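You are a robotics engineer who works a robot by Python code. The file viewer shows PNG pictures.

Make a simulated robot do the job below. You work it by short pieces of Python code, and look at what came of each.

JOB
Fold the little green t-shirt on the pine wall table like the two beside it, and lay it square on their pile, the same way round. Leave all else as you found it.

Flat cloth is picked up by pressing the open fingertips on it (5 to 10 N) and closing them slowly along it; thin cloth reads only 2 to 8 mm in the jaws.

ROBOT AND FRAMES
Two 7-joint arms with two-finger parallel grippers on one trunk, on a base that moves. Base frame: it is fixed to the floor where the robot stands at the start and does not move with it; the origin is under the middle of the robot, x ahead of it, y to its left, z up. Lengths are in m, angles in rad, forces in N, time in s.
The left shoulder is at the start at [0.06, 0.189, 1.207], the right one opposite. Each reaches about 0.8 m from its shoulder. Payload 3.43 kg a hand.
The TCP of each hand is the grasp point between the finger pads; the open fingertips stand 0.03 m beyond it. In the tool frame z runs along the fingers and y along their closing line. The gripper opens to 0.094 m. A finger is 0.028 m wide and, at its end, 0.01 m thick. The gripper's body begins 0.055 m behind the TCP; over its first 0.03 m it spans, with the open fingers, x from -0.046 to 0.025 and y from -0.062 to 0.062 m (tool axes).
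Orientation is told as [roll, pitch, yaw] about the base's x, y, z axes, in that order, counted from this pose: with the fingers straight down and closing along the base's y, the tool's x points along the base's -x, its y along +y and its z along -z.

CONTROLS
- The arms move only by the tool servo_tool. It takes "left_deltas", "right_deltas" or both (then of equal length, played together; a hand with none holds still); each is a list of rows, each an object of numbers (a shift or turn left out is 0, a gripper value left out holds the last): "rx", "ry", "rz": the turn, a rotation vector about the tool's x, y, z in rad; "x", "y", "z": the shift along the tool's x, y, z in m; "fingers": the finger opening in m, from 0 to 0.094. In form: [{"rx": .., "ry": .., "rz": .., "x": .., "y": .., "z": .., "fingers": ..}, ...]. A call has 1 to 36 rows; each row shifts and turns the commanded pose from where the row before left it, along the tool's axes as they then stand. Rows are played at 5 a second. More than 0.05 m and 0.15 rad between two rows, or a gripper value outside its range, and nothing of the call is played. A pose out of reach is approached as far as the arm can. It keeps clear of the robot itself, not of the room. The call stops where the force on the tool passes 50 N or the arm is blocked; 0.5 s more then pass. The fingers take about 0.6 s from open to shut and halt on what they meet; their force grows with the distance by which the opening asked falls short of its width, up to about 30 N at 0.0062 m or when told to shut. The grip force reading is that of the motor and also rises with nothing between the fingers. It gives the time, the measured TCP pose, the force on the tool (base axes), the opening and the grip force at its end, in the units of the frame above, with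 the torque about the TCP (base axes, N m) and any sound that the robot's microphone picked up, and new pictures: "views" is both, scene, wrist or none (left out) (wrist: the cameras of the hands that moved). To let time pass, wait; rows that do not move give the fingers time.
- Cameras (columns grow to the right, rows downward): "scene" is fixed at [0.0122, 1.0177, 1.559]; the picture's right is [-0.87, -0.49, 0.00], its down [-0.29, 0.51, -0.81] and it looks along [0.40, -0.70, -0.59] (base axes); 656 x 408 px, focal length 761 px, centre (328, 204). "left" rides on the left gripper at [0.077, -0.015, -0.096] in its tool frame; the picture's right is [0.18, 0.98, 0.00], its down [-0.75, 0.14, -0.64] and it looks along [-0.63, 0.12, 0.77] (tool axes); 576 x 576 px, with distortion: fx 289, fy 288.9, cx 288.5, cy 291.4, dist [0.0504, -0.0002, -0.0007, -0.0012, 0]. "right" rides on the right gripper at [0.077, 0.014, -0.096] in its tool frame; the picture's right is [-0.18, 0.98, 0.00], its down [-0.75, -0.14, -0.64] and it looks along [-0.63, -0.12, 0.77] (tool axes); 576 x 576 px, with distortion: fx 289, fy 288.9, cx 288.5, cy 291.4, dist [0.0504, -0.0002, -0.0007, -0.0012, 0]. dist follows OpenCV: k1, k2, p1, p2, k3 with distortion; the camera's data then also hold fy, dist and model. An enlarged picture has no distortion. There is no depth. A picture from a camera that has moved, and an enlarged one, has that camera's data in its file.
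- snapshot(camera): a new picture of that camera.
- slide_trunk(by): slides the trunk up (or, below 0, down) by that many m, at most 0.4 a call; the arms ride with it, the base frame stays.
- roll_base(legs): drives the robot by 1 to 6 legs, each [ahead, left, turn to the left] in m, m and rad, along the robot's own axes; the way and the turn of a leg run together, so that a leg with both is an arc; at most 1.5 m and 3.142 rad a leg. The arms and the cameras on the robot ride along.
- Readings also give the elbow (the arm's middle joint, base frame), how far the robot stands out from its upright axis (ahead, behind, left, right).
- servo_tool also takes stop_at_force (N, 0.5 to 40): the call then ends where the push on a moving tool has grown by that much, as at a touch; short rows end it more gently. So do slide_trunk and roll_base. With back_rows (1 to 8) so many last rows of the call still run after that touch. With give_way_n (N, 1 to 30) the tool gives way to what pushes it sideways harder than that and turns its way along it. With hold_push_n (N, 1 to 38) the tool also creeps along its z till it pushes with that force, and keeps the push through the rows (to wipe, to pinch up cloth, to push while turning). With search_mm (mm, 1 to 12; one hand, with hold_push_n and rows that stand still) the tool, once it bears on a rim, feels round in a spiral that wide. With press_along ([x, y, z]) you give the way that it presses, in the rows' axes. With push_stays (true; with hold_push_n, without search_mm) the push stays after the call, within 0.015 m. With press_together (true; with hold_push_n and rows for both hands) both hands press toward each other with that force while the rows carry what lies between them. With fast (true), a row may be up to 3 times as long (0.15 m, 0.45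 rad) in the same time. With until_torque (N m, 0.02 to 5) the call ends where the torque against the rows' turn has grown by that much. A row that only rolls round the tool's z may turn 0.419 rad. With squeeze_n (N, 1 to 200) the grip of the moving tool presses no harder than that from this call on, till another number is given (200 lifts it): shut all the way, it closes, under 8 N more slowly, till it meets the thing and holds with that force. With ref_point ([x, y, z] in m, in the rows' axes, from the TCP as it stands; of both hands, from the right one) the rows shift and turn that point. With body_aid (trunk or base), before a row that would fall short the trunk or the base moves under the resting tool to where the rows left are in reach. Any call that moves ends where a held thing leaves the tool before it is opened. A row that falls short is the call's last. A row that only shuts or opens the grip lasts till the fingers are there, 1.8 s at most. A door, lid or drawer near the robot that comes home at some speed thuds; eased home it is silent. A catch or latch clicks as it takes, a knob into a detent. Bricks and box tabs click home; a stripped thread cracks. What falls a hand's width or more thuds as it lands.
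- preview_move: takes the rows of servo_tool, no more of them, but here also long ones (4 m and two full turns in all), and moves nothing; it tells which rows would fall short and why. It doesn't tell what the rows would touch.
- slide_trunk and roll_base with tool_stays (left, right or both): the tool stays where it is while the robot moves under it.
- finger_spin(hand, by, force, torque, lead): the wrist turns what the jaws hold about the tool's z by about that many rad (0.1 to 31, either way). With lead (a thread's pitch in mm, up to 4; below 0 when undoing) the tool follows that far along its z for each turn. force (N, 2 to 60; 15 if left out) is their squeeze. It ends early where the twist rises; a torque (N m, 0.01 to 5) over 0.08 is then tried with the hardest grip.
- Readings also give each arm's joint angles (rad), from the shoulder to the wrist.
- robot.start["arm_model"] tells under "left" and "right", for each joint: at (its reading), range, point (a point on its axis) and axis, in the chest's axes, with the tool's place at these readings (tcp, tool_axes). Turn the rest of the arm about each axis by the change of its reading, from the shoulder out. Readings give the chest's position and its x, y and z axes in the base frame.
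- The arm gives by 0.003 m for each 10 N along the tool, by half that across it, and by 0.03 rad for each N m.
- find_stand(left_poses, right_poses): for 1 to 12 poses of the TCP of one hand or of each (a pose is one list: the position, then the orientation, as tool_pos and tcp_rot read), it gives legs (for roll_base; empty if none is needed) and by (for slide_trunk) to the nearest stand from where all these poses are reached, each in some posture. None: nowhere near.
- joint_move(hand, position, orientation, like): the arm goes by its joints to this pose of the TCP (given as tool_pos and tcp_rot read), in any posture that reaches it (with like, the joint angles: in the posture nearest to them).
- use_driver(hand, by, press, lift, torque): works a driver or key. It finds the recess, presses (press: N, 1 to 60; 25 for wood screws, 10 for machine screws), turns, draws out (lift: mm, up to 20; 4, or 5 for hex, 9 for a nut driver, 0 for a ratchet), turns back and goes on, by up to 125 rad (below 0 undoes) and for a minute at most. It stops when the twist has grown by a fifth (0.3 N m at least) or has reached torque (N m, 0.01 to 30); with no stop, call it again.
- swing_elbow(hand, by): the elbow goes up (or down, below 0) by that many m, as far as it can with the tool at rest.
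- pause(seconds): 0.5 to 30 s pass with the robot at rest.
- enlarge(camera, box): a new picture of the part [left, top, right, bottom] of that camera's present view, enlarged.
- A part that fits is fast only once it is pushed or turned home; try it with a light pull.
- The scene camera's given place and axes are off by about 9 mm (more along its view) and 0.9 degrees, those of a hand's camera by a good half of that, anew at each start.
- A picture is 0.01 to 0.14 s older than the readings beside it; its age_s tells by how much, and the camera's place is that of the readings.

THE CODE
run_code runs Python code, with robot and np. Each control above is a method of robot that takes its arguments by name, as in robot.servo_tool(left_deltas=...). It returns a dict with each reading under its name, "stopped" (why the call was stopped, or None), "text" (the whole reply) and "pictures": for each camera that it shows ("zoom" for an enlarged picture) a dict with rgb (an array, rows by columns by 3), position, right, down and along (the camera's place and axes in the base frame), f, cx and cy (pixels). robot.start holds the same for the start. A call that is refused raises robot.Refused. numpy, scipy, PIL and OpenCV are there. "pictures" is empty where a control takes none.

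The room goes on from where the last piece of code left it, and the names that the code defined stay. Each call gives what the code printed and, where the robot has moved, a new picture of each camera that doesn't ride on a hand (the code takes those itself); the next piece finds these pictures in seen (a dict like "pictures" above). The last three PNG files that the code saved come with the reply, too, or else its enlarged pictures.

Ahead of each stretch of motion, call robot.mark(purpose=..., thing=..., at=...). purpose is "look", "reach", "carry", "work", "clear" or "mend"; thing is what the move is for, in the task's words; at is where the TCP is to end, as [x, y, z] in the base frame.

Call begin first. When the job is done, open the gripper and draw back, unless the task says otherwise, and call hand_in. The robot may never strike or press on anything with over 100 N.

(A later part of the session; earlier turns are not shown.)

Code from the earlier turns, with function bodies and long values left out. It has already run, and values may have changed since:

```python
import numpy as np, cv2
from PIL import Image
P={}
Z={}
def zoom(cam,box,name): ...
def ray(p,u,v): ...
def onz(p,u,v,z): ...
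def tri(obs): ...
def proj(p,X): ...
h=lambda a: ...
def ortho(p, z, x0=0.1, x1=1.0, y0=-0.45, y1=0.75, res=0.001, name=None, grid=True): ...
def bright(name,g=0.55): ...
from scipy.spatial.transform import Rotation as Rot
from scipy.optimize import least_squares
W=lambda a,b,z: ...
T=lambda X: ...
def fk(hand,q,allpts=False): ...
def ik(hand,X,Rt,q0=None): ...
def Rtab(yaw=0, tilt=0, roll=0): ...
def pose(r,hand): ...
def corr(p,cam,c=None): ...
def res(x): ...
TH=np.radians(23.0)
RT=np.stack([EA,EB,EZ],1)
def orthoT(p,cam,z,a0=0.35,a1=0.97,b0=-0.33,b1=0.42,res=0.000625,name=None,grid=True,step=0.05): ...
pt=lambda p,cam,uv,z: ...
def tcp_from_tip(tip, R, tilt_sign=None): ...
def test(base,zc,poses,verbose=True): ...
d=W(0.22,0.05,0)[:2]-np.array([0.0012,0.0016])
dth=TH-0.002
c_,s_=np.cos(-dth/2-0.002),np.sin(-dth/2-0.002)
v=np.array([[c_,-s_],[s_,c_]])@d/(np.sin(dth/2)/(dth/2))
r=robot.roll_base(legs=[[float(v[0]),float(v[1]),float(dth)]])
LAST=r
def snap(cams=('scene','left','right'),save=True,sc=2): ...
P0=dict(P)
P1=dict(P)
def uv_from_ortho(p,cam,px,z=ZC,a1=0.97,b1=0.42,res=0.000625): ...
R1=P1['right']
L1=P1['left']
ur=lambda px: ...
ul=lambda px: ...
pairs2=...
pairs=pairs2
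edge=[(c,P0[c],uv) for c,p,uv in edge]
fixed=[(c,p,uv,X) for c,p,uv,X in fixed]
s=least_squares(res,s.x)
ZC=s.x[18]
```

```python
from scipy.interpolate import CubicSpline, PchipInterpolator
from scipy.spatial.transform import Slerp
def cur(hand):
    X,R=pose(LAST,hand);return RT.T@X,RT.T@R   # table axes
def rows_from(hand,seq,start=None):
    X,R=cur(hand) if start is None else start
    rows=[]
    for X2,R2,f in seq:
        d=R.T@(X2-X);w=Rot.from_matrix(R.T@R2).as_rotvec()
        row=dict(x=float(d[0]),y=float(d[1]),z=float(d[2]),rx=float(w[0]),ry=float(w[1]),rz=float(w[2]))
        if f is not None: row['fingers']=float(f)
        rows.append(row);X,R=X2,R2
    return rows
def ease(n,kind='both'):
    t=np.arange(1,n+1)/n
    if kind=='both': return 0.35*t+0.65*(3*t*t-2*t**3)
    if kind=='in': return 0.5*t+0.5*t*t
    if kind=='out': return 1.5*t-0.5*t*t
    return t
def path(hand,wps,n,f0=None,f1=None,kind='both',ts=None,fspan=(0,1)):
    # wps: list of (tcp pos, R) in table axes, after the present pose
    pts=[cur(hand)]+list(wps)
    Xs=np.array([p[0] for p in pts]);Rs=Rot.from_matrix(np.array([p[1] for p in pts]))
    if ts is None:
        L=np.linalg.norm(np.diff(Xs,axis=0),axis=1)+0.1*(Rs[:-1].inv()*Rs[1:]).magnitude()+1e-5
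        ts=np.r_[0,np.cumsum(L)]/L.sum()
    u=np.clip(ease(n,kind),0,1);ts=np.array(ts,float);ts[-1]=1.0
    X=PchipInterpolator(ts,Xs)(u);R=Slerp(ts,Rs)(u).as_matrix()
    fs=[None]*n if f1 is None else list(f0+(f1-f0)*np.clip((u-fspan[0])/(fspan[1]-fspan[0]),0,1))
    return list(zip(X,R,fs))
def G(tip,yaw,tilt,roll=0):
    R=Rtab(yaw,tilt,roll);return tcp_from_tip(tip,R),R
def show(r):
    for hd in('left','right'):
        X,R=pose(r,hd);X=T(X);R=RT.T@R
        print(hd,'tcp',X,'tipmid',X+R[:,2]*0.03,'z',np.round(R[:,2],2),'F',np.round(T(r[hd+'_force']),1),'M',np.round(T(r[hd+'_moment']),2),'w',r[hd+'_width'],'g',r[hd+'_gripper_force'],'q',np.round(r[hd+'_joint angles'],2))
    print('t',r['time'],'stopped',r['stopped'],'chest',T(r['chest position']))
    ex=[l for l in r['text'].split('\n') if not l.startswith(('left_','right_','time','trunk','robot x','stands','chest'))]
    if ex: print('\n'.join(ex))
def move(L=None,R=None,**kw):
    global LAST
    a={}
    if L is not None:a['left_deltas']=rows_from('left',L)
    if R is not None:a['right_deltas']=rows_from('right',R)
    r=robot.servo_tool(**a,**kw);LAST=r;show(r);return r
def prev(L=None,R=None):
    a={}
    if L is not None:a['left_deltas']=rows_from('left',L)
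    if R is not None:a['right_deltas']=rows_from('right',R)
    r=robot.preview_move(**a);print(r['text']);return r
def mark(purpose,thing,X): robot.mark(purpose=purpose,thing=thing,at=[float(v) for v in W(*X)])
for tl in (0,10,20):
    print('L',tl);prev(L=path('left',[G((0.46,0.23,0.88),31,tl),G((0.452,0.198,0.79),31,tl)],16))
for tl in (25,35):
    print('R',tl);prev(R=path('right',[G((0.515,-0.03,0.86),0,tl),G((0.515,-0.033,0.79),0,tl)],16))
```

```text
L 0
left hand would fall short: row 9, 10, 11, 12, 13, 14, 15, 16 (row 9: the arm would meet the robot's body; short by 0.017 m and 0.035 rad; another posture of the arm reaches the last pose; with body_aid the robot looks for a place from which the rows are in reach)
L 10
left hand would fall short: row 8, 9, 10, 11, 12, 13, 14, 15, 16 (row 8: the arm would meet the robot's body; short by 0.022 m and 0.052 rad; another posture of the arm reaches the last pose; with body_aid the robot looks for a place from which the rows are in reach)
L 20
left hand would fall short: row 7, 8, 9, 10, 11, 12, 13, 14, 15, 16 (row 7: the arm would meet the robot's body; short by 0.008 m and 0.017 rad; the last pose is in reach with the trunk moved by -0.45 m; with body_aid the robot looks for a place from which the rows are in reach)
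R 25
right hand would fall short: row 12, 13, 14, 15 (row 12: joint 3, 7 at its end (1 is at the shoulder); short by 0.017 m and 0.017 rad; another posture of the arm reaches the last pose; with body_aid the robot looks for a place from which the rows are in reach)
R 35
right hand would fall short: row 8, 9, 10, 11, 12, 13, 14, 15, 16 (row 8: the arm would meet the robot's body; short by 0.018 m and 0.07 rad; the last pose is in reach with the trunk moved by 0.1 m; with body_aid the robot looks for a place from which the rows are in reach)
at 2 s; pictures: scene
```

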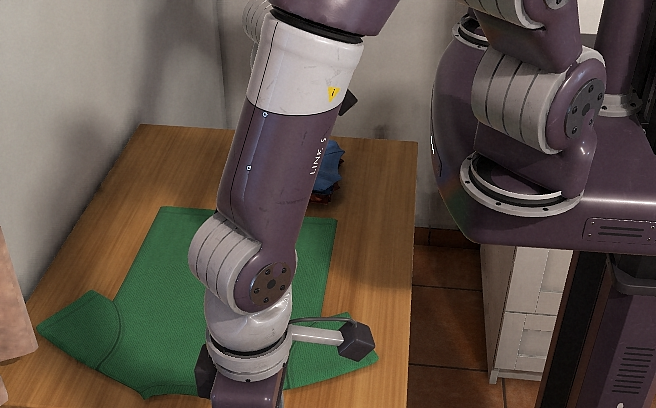

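```python
ZT=0.791
Lp=(0.859,0.203);Rp=(0.804,-0.030)
Lseq=path('left',[G((0.70,0.25,0.90),-15,10),G((0.835,0.205,0.85),-28,20),G((*Lp,ZT+0.018),-28,20)],15,0.094,0.04,fspan=(0,0.8))
Rseq=path('right',[G((0.77,-0.015,0.87),0,0),G((*Rp,ZT+0.018),0,0)],15,0.094,0.04,fspan=(0,0.8))
prev(Lseq,Rseq)
L2=[(*G((*Lp,ZT),-28,20),None),(*G((0.82,0.203,0.87),-15,25),None),(*G((0.743,0.203,0.89),0,32),None),(*G((0.67,0.203,0.86),15,40),None),(*G((0.635,0.203,0.81),28,45),None)]
R2=[(*G((*Rp,ZT),0,0),None),(*G((0.78,-0.012,0.82),0,10),None),(*G((0.743,-0.012,0.83),0,25),None),(*G((0.715,-0.012,0.82),0,38),None),(*G((0.70,-0.012,0.805),0,45),None)]
prev(Lseq+L2,Rseq+R2)
```

```text
every row is in reach
every row is in reach
at 2 s; pictures: scene
```

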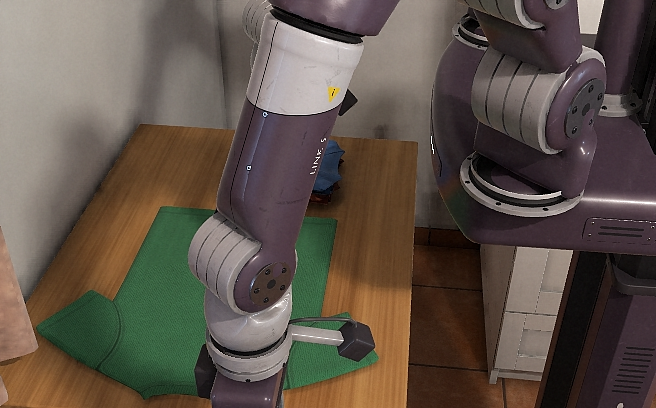

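```python
mark('reach','far sleeve and hem corner of the green t-shirt',Lseq[-1][0])
r=move(Lseq,Rseq,stop_at_force=None) if False else move(Lseq,Rseq)
snap()
```

```text
left tcp [0.8591 0.2013 0.8426] tipmid [0.8682 0.1966 0.8144] z [ 0.31 -0.16 -0.94] F [-0.1 -0.1 -0.3] M [ 0.01 -0.03  0.  ] w 0.04 g 0.0 q [-0.03  1.29  0.27  0.86  0.38  0.43 -0.8 ]
right tcp [ 0.8023 -0.0315  0.8399] tipmid [ 0.8023 -0.0314  0.8099] z [ 0.  0. -1.] F [ 0.2 -0.1 -0.2] M [0.01 0.03 0.  ] w 0.04 g 0.2 q [-0.19  1.35  0.15  0.89  0.    0.75  0.2 ]
t 6.3 stopped None chest [0.2238 0.0513 1.207 ]
left joints allow a turn about the tool's z of: [2.269, -3.84]
right joints allow a turn about the tool's z of: [2.793, -3.142]
at 6 s; pictures: scene, scene.png, left.png, right.png
```

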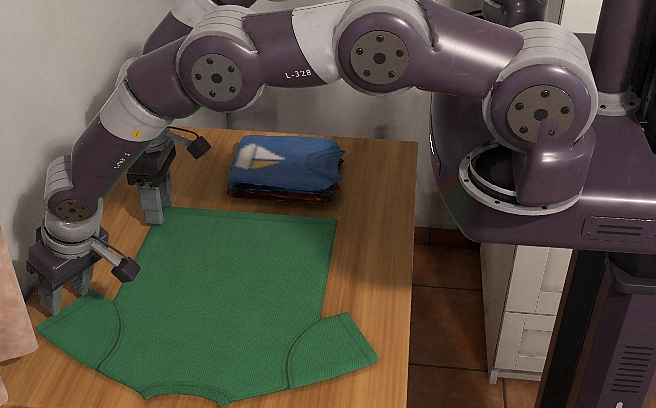

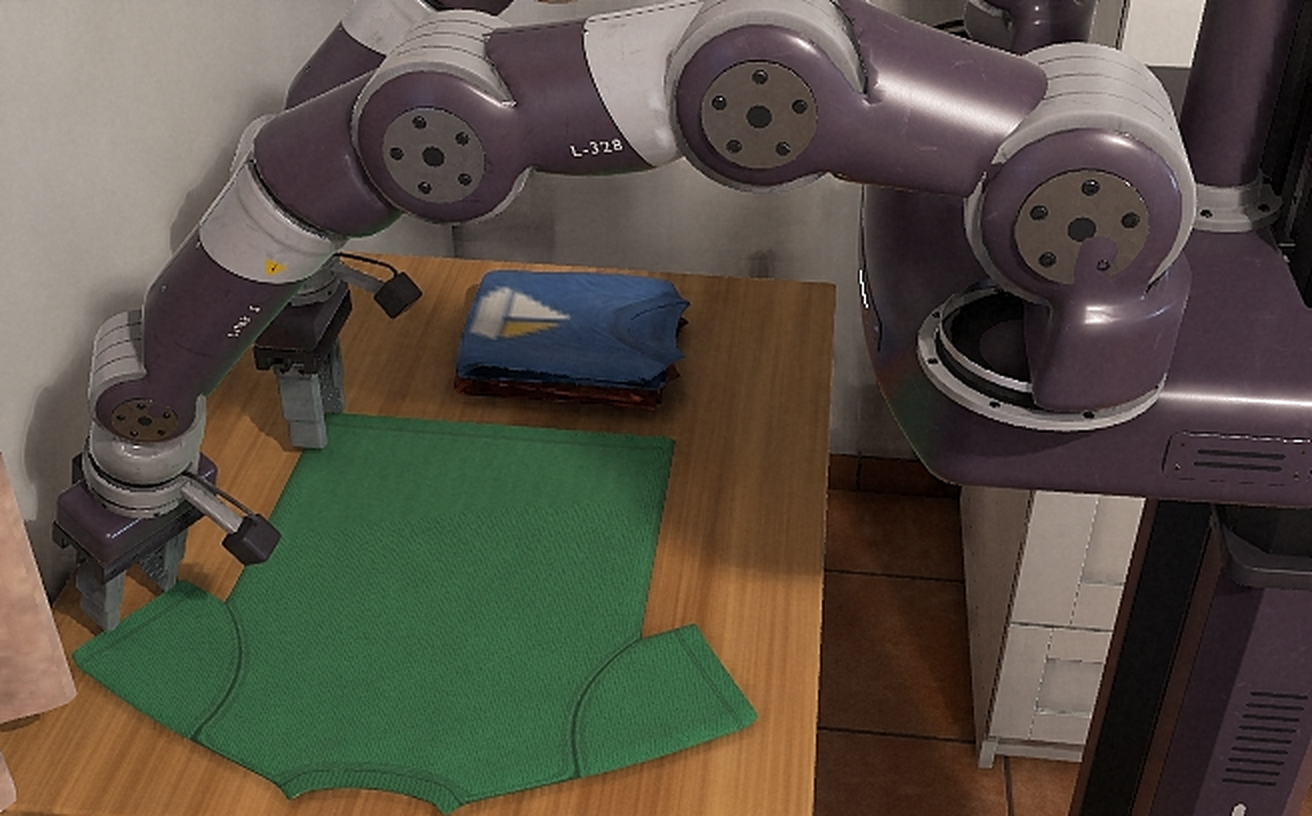

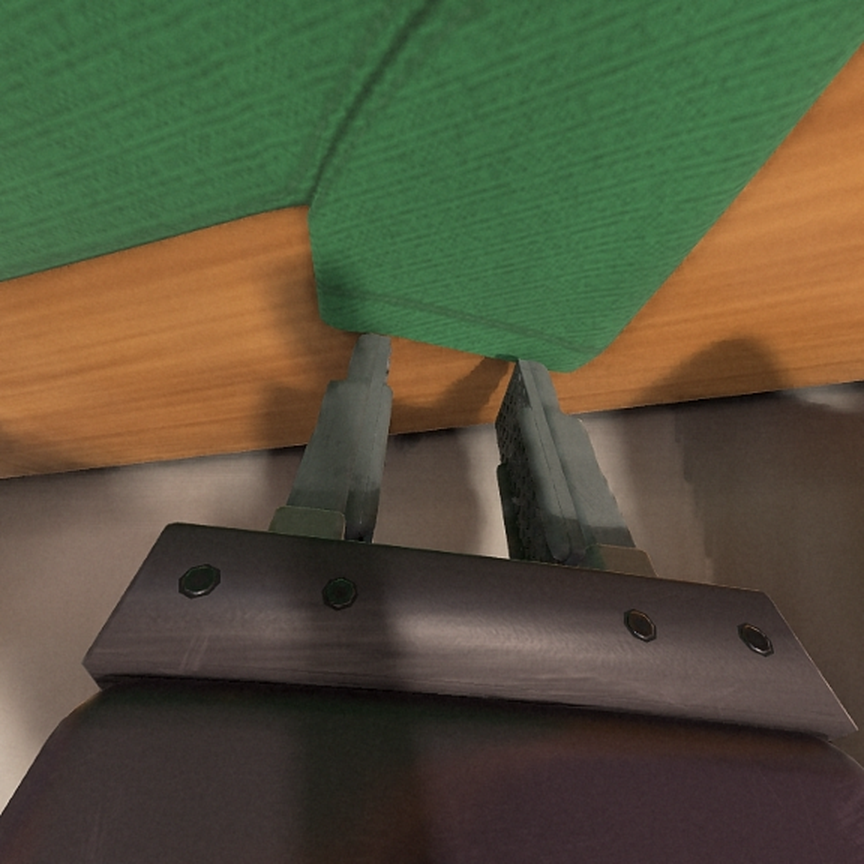

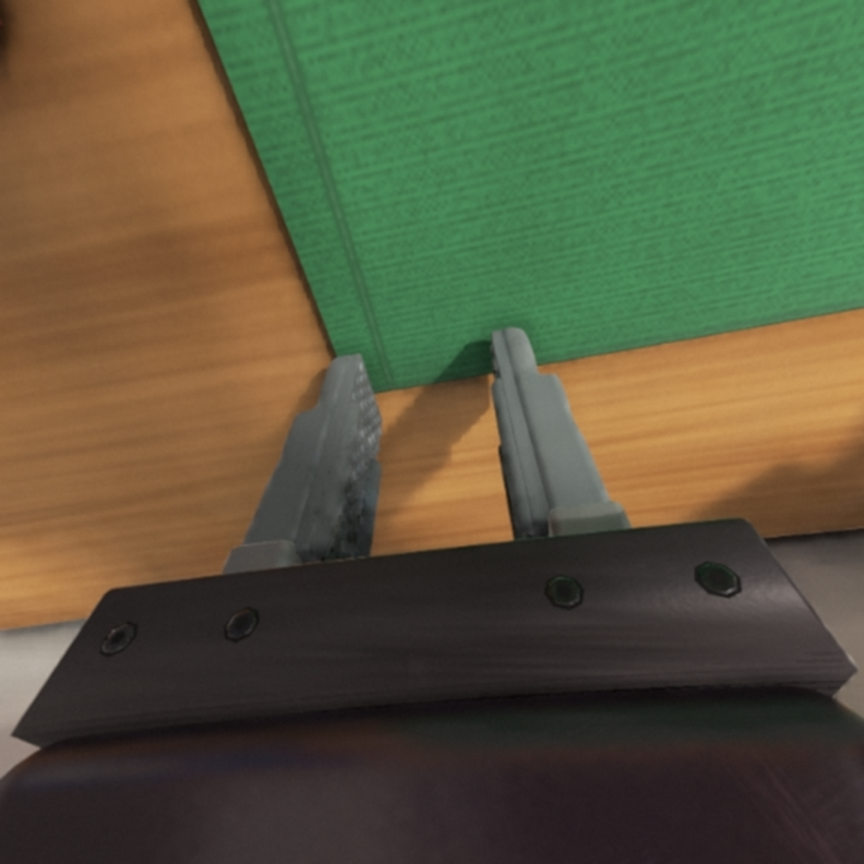

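```python
P2=dict(P);S2=LAST
zoom('scene',[215,125,355,212],'pile_s2')
def tipsview(hand,z,name,half=0.09,res=0.0003,c=None):
    X,R=cur(hand);w=LAST[hand+'_width']/2
    c=X+R[:,2]*0.03 if c is None else c
    a1=c[0]+half;b1=c[1]+half
    im=orthoT(P[hand],hand,z,a0=c[0]-half,a1=a1,b0=c[1]-half,b1=b1,res=res,step=0.02)
    for sg in(-1,1):
        q=[X+R@[x,sg*y,0.03] for x,y in[(-.014,w),(.014,w),(.014,w+.01),(-.014,w+.01)]]
        cv2.polylines(im,[np.array([[(b1-p[1])/res,(a1-p[0])/res] for p in q]).astype(np.int32)],True,(255,0,0),1)
    return im
a=tipsview('left',ZT,None);b=tipsview('right',ZT,None)
n=min(len(a),len(b));Image.fromarray(np.hstack([a[:n],b[:n]])).save('tips.png')
orthoT(P['scene'],'scene',0.82,name='t_s',a0=0.45,a1=0.78,b0=-0.33,b1=0.0,res=0.0004,step=0.02)
```

```text
pile_s2 (408, 656, 3) {'position': array([0.0122, 1.0177, 1.559 ]), 'right': array([-0.8714, -0.4906,  0.    ]), 'down': array([-0.2891,  0.5134, -0.808 ]), 'along': array([ 0.3964, -0.7041, -0.5892]), 'f': 3567.4, 'cx': 529.5, 'cy': 370.3, 'age_s': 0.073}
at 6 s; pictures: pile_s2.png, tips.png, t_s.png
```

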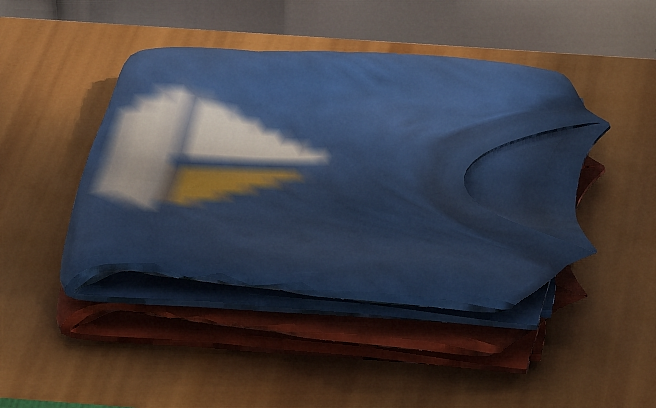

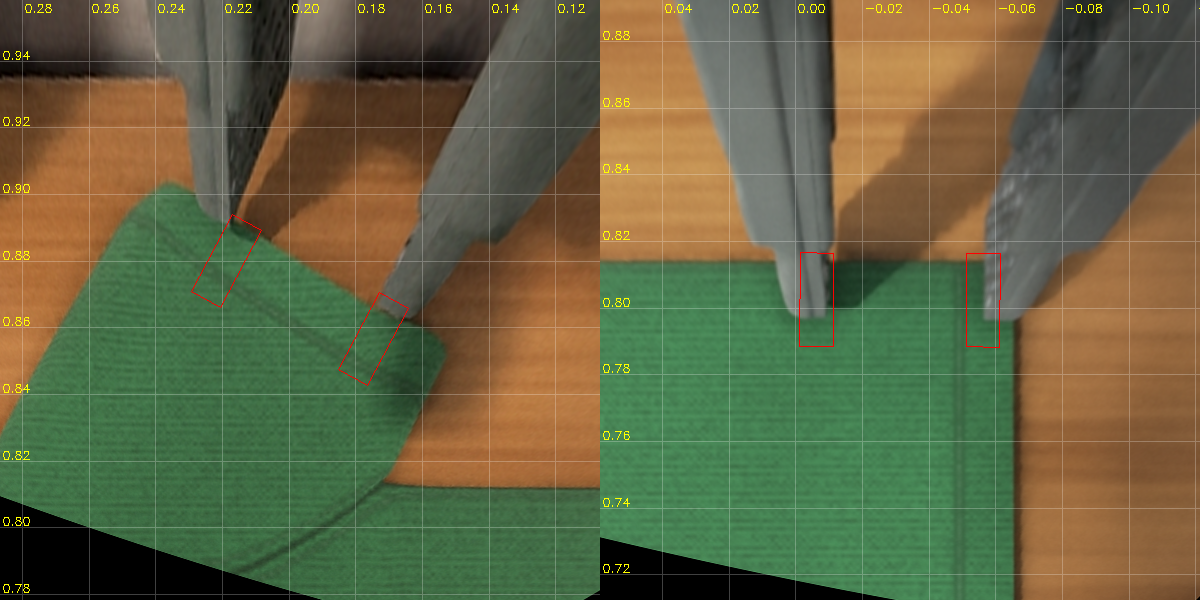

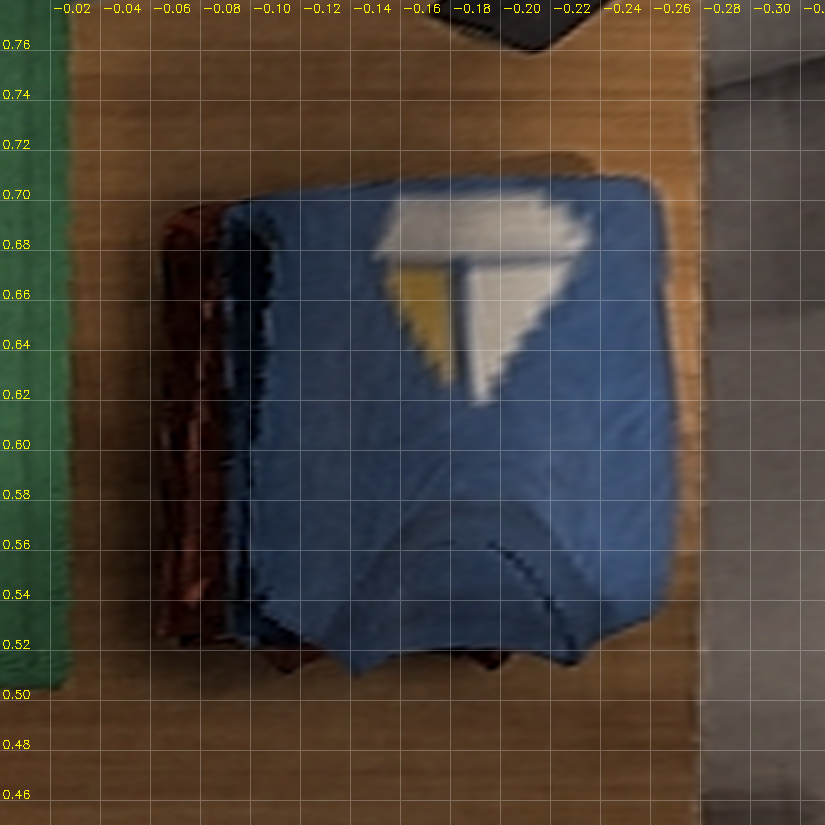

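```python
Lp=(0.861,0.201);Rp=(0.808,-0.031)
Ls=path('left',[G((*Lp,0.794),-28,20)],3);Rs=path('right',[G((*Rp,0.794),0,0)],3)
mark('reach','far sleeve and hem corner of the green t-shirt',Ls[-1][0])
r=move(Ls,Rs)
def still(hand,n,f=None):
    X,R=cur(hand);return [(X,R,f)]*n
r=move(still('left',6),still('right',6),hold_push_n=7)
```

```text
left tcp [0.8617 0.201  0.8279] tipmid [0.8706 0.1962 0.7996] z [ 0.3  -0.16 -0.94] F [-0.1 -0.3  0.8] M [ 0.02 -0.01  0.01] w 0.04 g 0.0 q [-0.03  1.38  0.23  0.79  0.35  0.46 -0.77]
right tcp [ 0.8085 -0.031   0.828 ] tipmid [ 0.8084 -0.031   0.798 ] z [-0. -0. -1.] F [-2.3 -0.3  9.6] M [-0.16  0.2  -0.04] w 0.04 g 0.0 q [-0.19  1.44  0.11  0.8  -0.    0.8   0.2 ]
t 7.4 stopped None chest [0.2226 0.0513 1.207 ]
left joints allow a turn about the tool's z of: [2.269, -3.84]
right joints allow a turn about the tool's z of: [2.793, -3.142]
left tcp [0.8623 0.2004 0.8269] tipmid [0.8712 0.1956 0.7986] z [ 0.3  -0.16 -0.94] F [-0.9  0.   6.6] M [0.01 0.05 0.  ] w 0.04 g 0.0 q [-0.03  1.39  0.22  0.79  0.35  0.46 -0.76]
right tcp [ 0.8083 -0.031   0.8282] tipmid [ 0.8083 -0.0311  0.7982] z [ 0. -0. -1.] F [-1.5 -0.4  7.2] M [-0.11  0.15 -0.03] w 0.04 g 0.0 q [-0.19  1.44  0.11  0.8  -0.    0.8   0.2 ]
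t 8.7 stopped None chest [0.222  0.0511 1.2069]
left joints allow a turn about the tool's z of: [2.269, -3.84]
right joints allow a turn about the tool's z of: [2.793, -3.142]
at 9 s; pictures: scene
```

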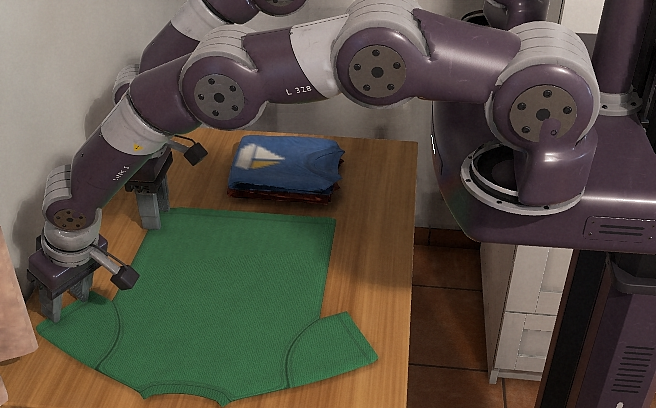

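```python
def pinch_seq(hand,w0,shift=(0,0,0),step=0.004):
    X,R=cur(hand);ws=list(np.arange(w0-step,0.0115,-step))+[0.006,0.0,0.0,0.0]
    return [(X+np.array(shift)*min(1,(w0-w)/w0),R,w) for w in ws]
mark('work','pinch the far side of the green t-shirt',cur('left')[0])
r=move(pinch_seq('left',0.04),pinch_seq('right',0.04,(0,0.014,0)),hold_push_n=7)
snap()
```

```text
left tcp [0.8632 0.2    0.8269] tipmid [0.8722 0.1953 0.7987] z [ 0.3  -0.16 -0.94] F [ 0.5 -0.   6. ] M [0.04 0.03 0.01] w 0.0053 g 3.6 q [-0.03  1.38  0.23  0.79  0.36  0.45 -0.78]
right tcp [ 0.8092 -0.0179  0.828 ] tipmid [ 0.8091 -0.0181  0.798 ] z [-0.   -0.01 -1.  ] F [-0.7 -1.9  7.4] M [-0.08  0.11  0.02] w 0.0056 g 3.8 q [-0.21  1.46  0.09  0.77 -0.01  0.83  0.23]
t 11.4 stopped None chest [0.2225 0.0509 1.2069]
left joints allow a turn about the tool's z of: [2.269, -3.84]
right joints allow a turn about the tool's z of: [2.793, -3.142]
at 11 s; pictures: scene, scene.png, left.png, right.png
```

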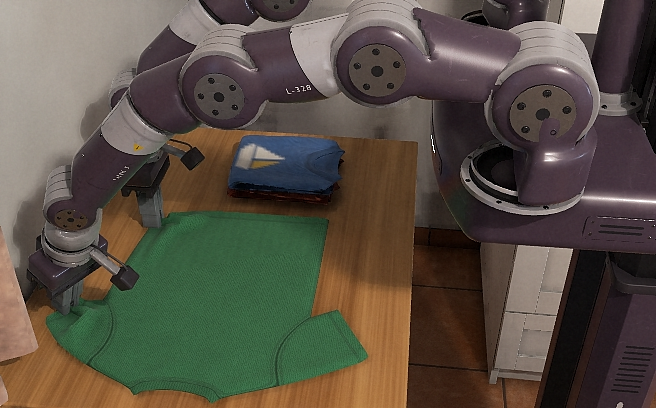

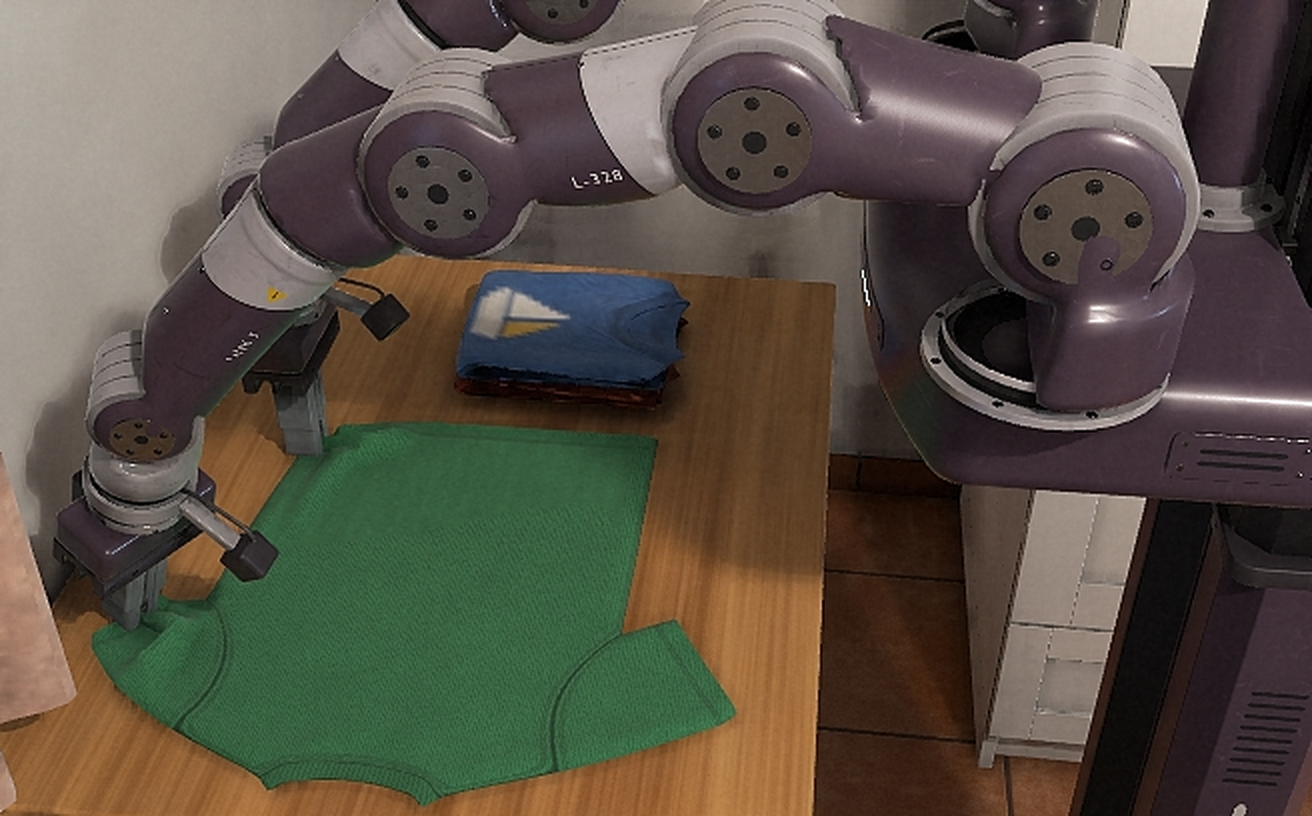

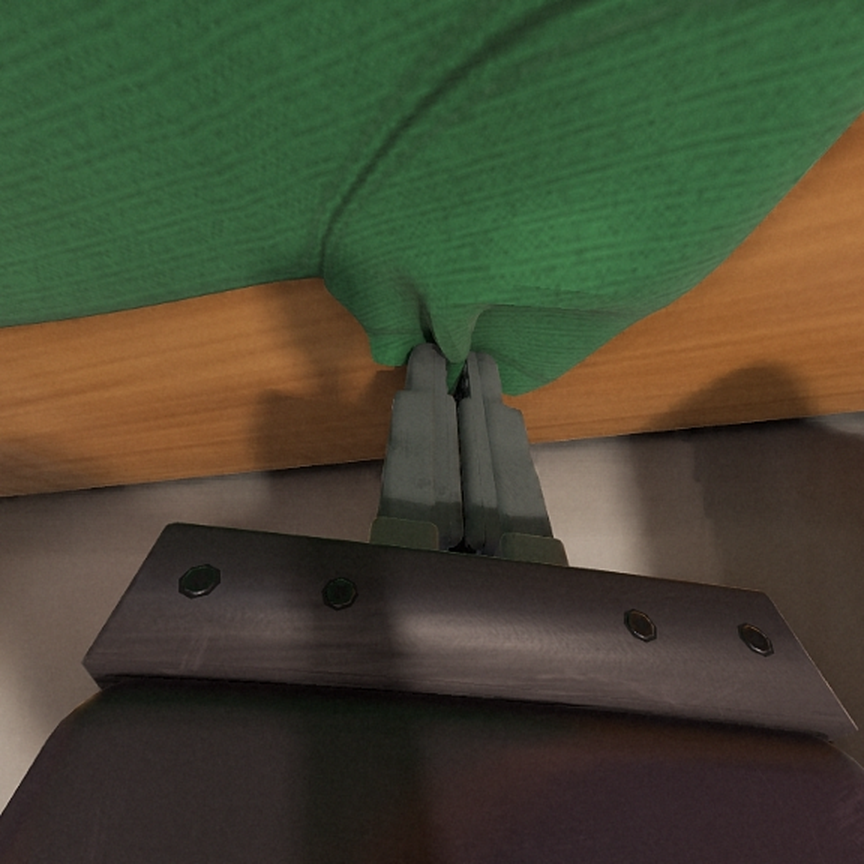

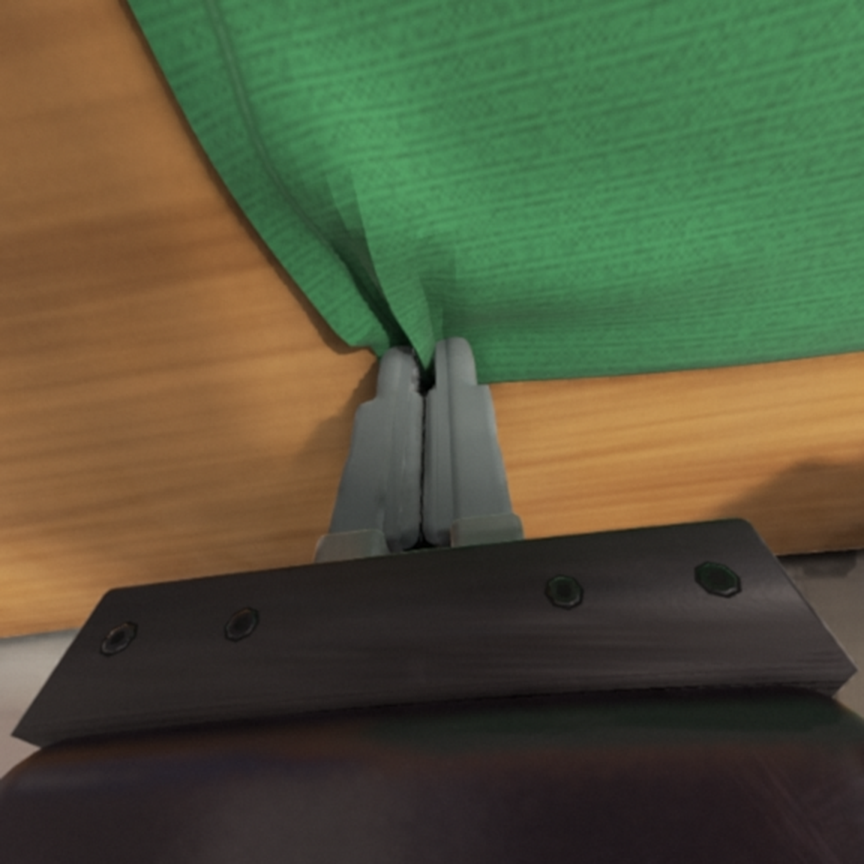

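```python
print(LAST['text'])
ZT=0.794
orthoT(P['scene'],'scene',0.793,name='t_s',a0=0.38,a1=0.95,b0=-0.12,b1=0.38,res=0.0005,step=0.02)
zoom('right',[220,150,360,290],'gr')
zoom('left',[230,160,380,310],'gl')
```

```text
time: 11.4
left_tool_pos: [0.7164, 0.5214, 0.8269]
left_tcp_rot: [0.003, -0.347, -0.092]
left_force: [0.5, 0.2, 6.0]
left_mean force: [-0.45, -0.31, 7.21]
left_moment: [0.03, 0.04, 0.01]
left_width: 0.0053
left_gripper_force: 3.6
left_joint angles: [-0.03, 1.381, 0.229, 0.789, 0.358, 0.454, -0.778]
left_elbow: [0.4519, 0.4479, 1.1971]
right_tool_pos: [0.7519, 0.2997, 0.828]
right_tcp_rot: [-0.007, 0.005, 0.405]
right_force: [0.1, -2.0, 7.4]
right_mean force: [0.7, -1.7, 6.73]
right_moment: [-0.12, 0.07, 0.02]
right_width: 0.0056
right_gripper_force: 3.8
right_joint angles: [-0.211, 1.461, 0.089, 0.768, -0.007, 0.827, 0.227]
right_elbow: [0.5711, 0.17, 1.1929]
left joints allow a turn about the tool's z of: [2.269, -3.84]
right joints allow a turn about the tool's z of: [2.793, -3.142]
trunk travel left (down, up): [-0.779, 0.211]
robot x, y, heading: [0.1845, 0.1311, 0.416]
stands out: [0.67, 0.26, 0.26, 0.27]
chest position: [0.1849, 0.1338, 1.2069]
chest axes: [[0.9151, 0.4032, -0.0015], [-0.4032, 0.9151, 0.0], [0.0013, 0.0006, 1.0]]
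gr (576, 576, 3) {'position': array([0.6753, 0.2833, 0.9241]), 'right': array([-0.2185,  0.9758, -0.0087]), 'down': array([0.7498, 0.1736, 0.6385]), 'along': array([ 0.6245,  0.133 , -0.7696]), 'f': 1192.3, 'cx': 281.7, 'cy': 578.9, 'age_s': 0.052}
gl (576, 576, 3) {'position': array([0.611 , 0.5169, 0.8906]), 'right': array([-0.0839,  0.9946, -0.061 ]), 'down': array([0.5003, 0.095 , 0.8606]), 'along': array([ 0.8619,  0.0417, -0.5055]), 'f': 1113.5, 'cx': 224.7, 'cy': 502.5, 'age_s': 0.024}
at 11 s; pictures: t_s.png, gr.png, gl.png
```

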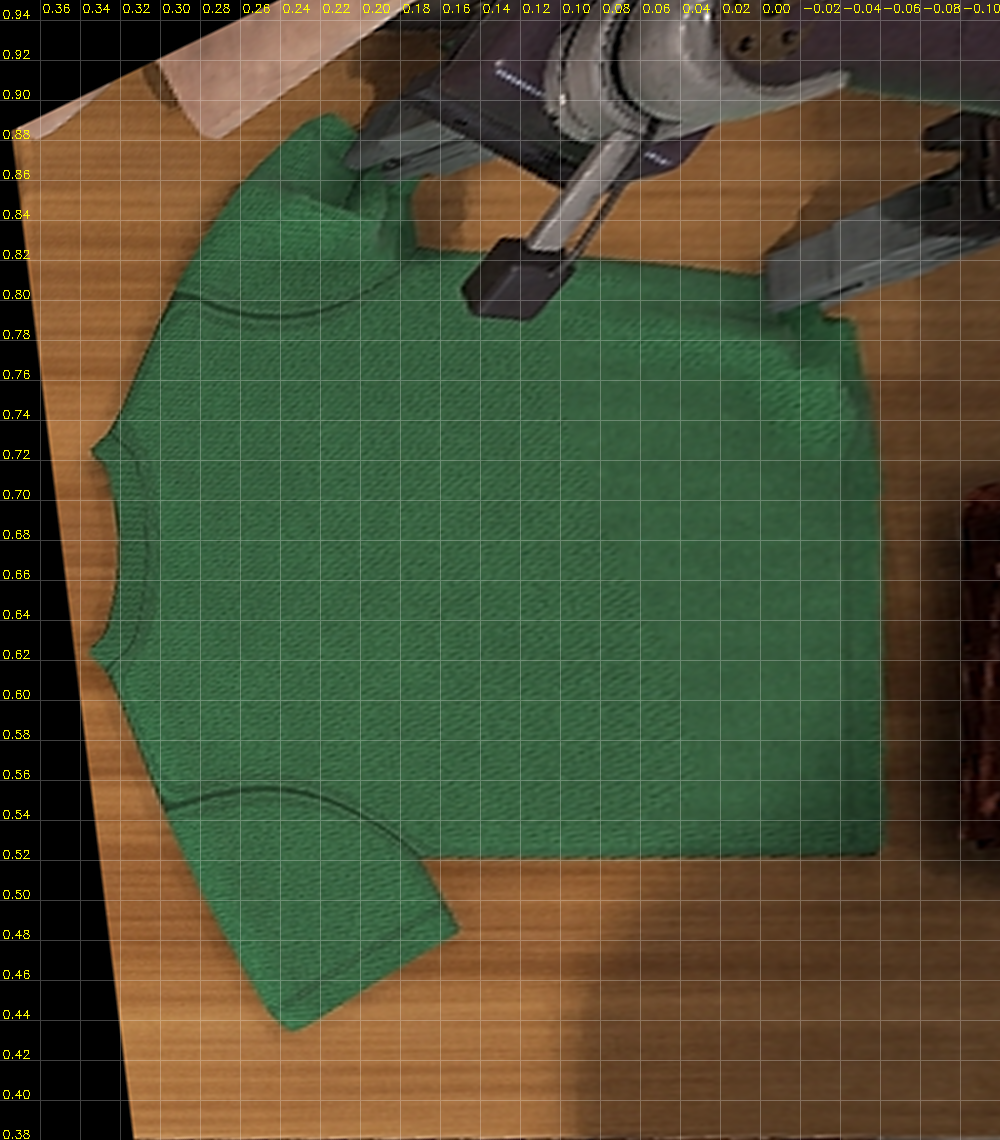

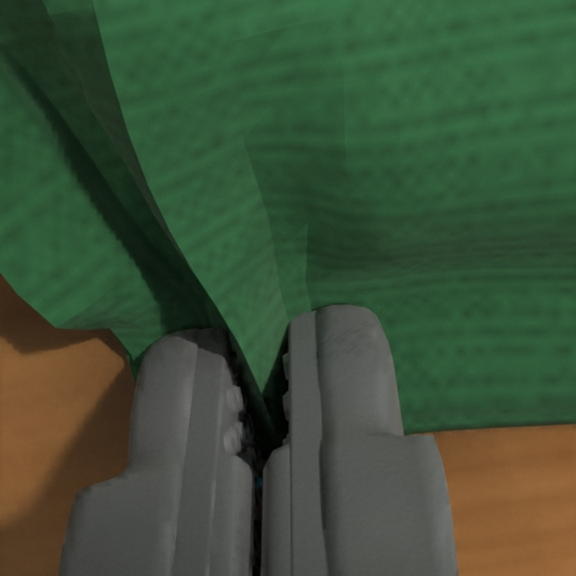

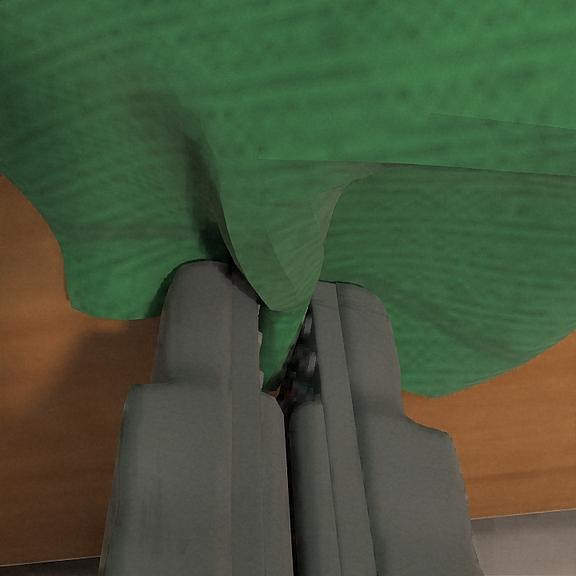

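```python
def GE(edge,yaw,tilt,roll=0,sx=0.014):
    R=Rtab(yaw,tilt,roll);return np.array(edge)-R@np.array([sx,0,0.03]),R
def edgept(hand,sx=0.014):
    X,R=cur(hand);return X+R@np.array([sx,0,0.03])
print(edgept('left'),edgept('right'))
Ls=path('left',[GE((0.848,0.202,0.83),-24,20),GE((0.805,0.202,0.872),-12,26),GE((0.757,0.202,0.886),0,32),GE((0.715,0.202,0.876),11,37)],12,kind='both')
Rs=path('right',[GE((0.792,-0.018,0.815),0,5),GE((0.775,-0.018,0.833),0,14),GE((0.757,-0.018,0.838),0,24),GE((0.738,-0.018,0.834),0,32)],12,kind='both')
mark('work','fold the far side of the green t-shirt',Ls[-1][0])
r=move(Ls,Rs)
snap()
```

```text
[0.8606 0.2015 0.7939] [ 0.7951 -0.0182  0.7981]
left tcp [0.7079 0.2013 0.9058] tipmid [0.7255 0.2047 0.8818] z [ 0.59  0.11 -0.8 ] F [ 0.3 -0.5 -0.3] M [0.06 0.02 0.  ] w 0.0034 g 29.9 q [-0.22  0.15  1.57  1.01  0.87 -0.3  -0.53]
right tcp [ 0.7333 -0.0174  0.8637] tipmid [ 0.7492 -0.0174  0.8383] z [ 0.53  0.   -0.85] F [ 0.3 -0.1 -0.2] M [0.02 0.01 0.02] w 0.0053 g 3.9 q [-0.32  0.4   1.66  0.52 -1.42  0.18  1.7 ]
t 14.3 stopped None chest [0.2225 0.0511 1.2065]
left joints allow a turn about the tool's z of: [2.967, -3.665]
right joints allow a turn about the tool's z of: [1.396, -5.934]
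at 15 s; pictures: scene, scene.png, left.png, right.png
```

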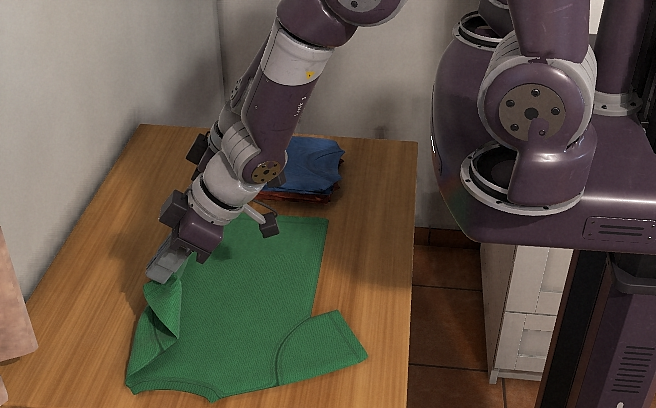

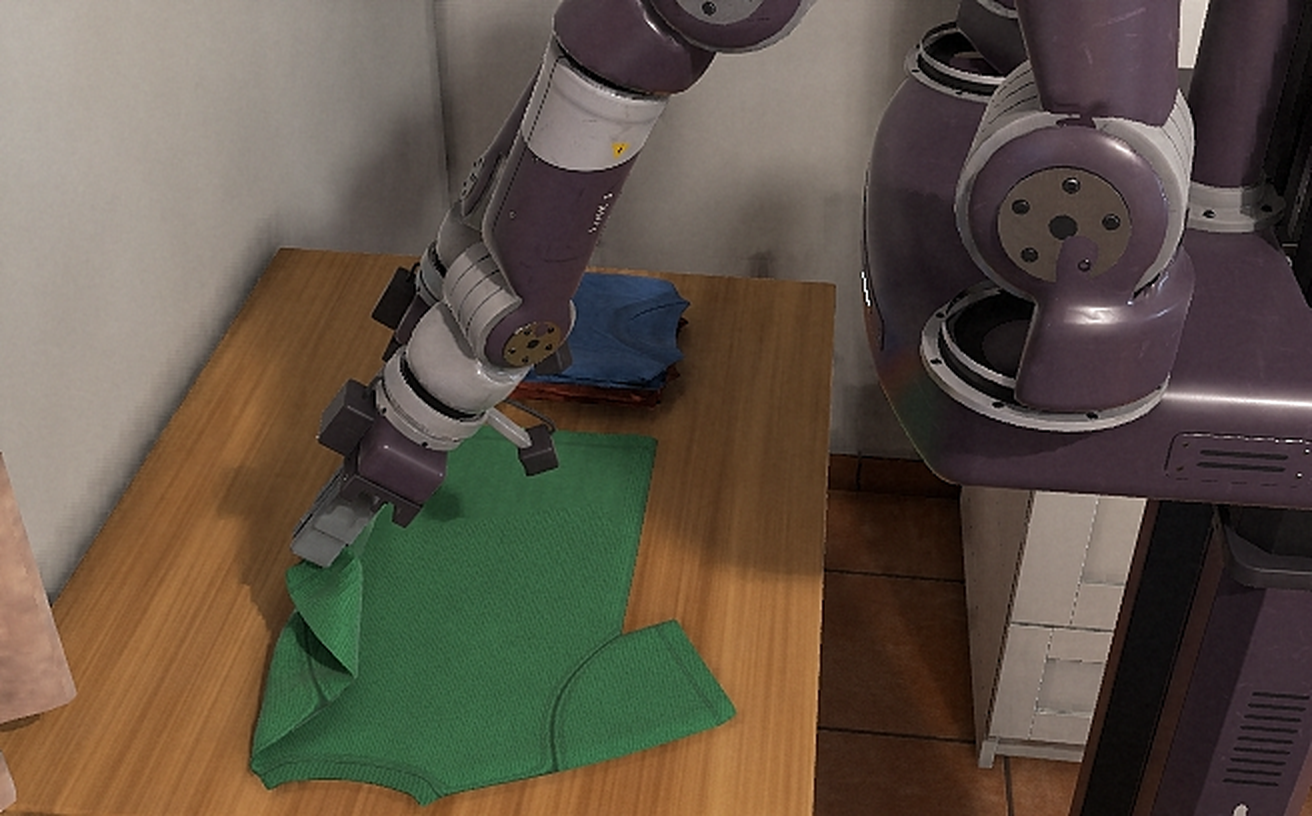

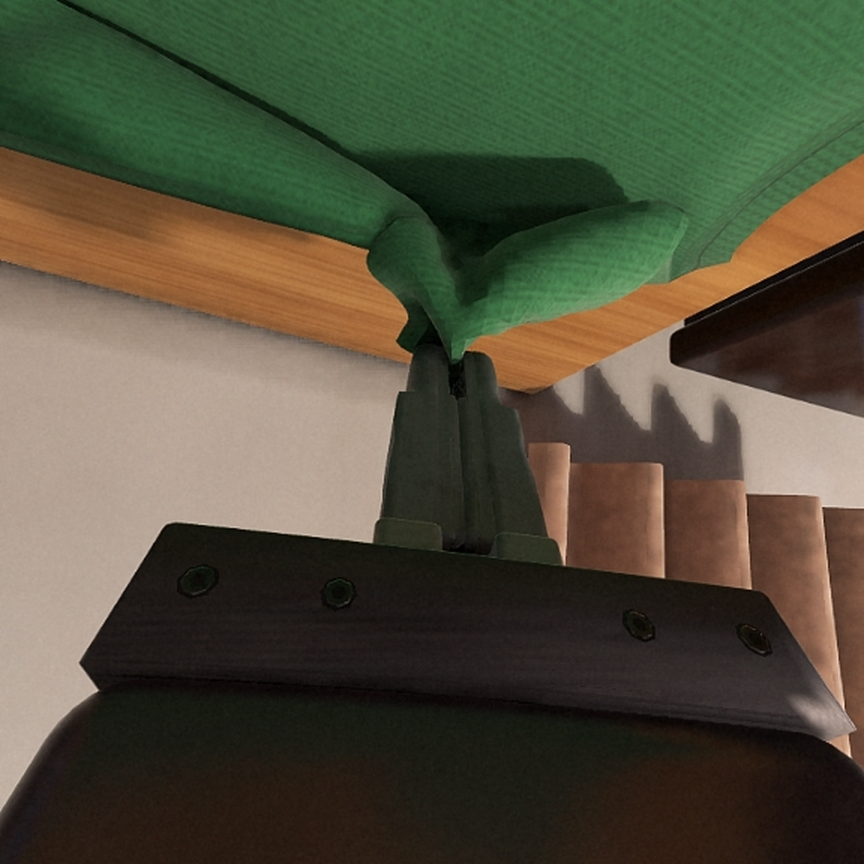

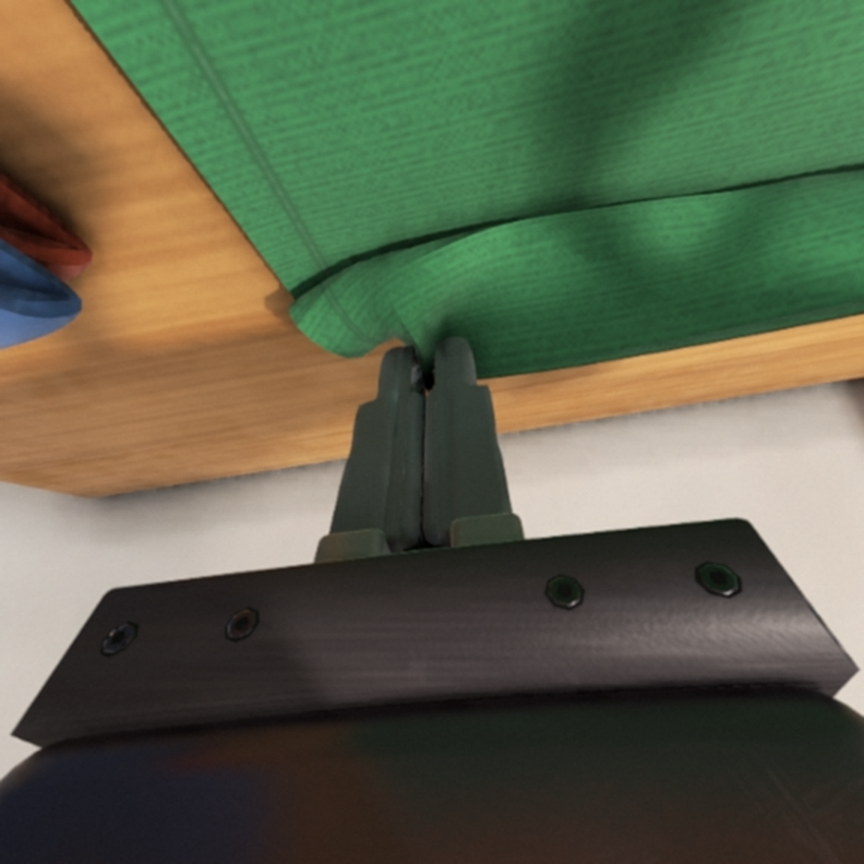

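```python
zoom('scene',[100,220,260,408],'z1')
orthoT(P['right'],'right',0.80,name='t_r',a0=0.6,a1=0.95,b0=-0.12,b1=0.30,res=0.0005,step=0.02)
orthoT(P['left'],'left',0.80,name='t_l',a0=0.6,a1=0.95,b0=-0.05,b1=0.38,res=0.0005,step=0.02)
```

```text
z1 (408, 656, 3) {'position': array([0.0122, 1.0177, 1.559 ]), 'right': array([-0.8714, -0.4906,  0.    ]), 'down': array([-0.2891,  0.5134, -0.808 ]), 'along': array([ 0.3964, -0.7041, -0.5892]), 'f': 1652.3, 'cx': 649.2, 'cy': -34.7, 'age_s': 0.046}
at 15 s; pictures: z1.png, t_r.png, t_l.png
```

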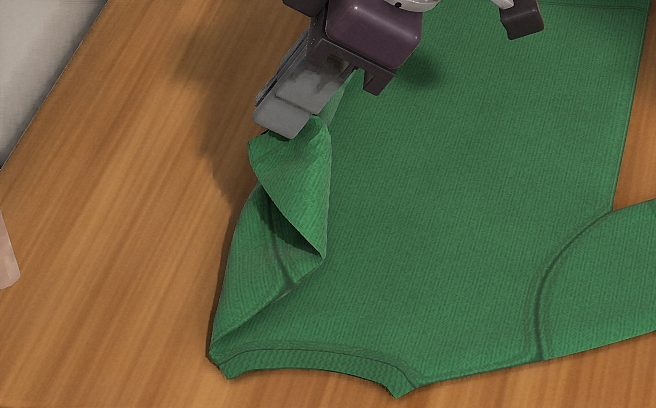

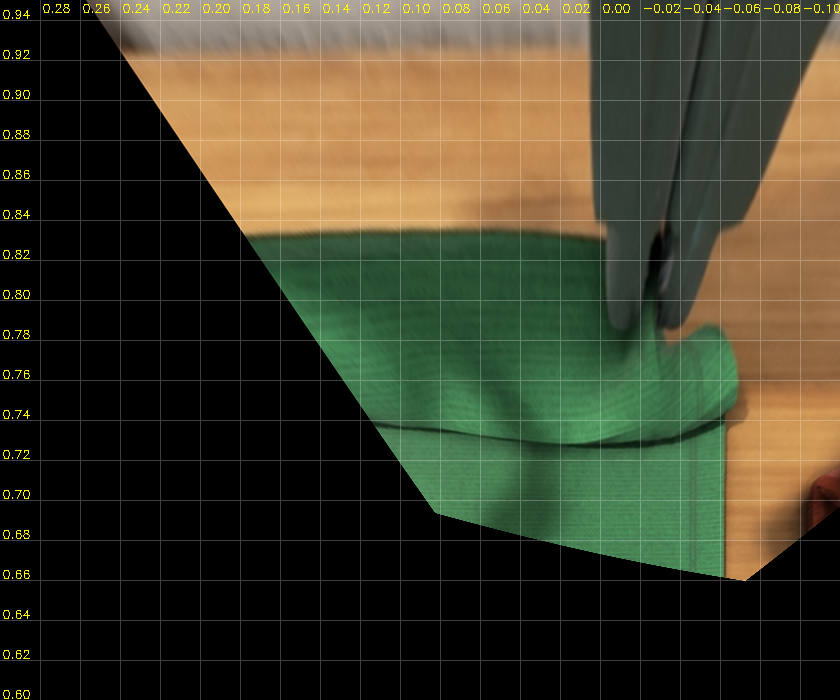

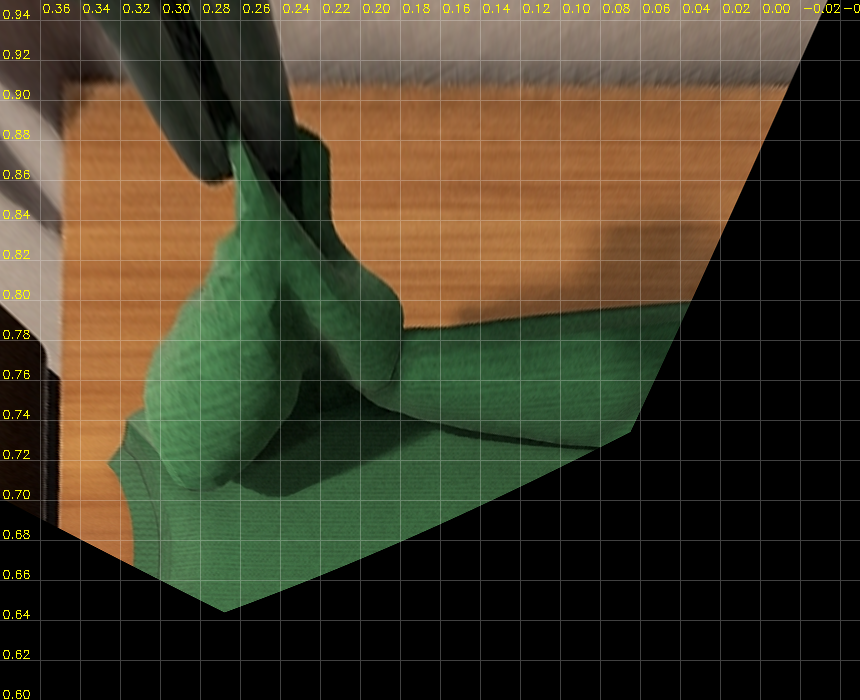

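```python
Ls=path('left',[GE((0.688,0.202,0.858),20,46),GE((0.665,0.202,0.832),28,55)],7)
Rs=path('right',[GE((0.729,-0.018,0.831),0,44),GE((0.721,-0.018,0.827),0,57)],7)
prev(Ls,Rs)
def camlow(X,R,hand):
    y=-0.015 if hand=='left' else 0.014
    c=np.array([0.077,y,-0.096]);al=np.array([-0.63,0.12 if hand=='left' else -0.12,0.77]);dn=np.array([-0.75,0,-0.64]);rt=np.cross(dn,al)
    pts=[c-al*k+dn*i+rt*j for k in(0,0.032) for i in(-.022,.022) for j in(-.022,.022)]
    Q=np.array([X+R@p for p in pts]);return Q[np.argmin(Q[:,2])]
print(camlow(*Ls[-1][:2],'left'),camlow(*Rs[-1][:2],'right'))
```

```text
every row is in reach
[0.5122 0.1238 0.8284] [ 0.5496 -0.0217  0.8175]
at 15 s; pictures: scene
```

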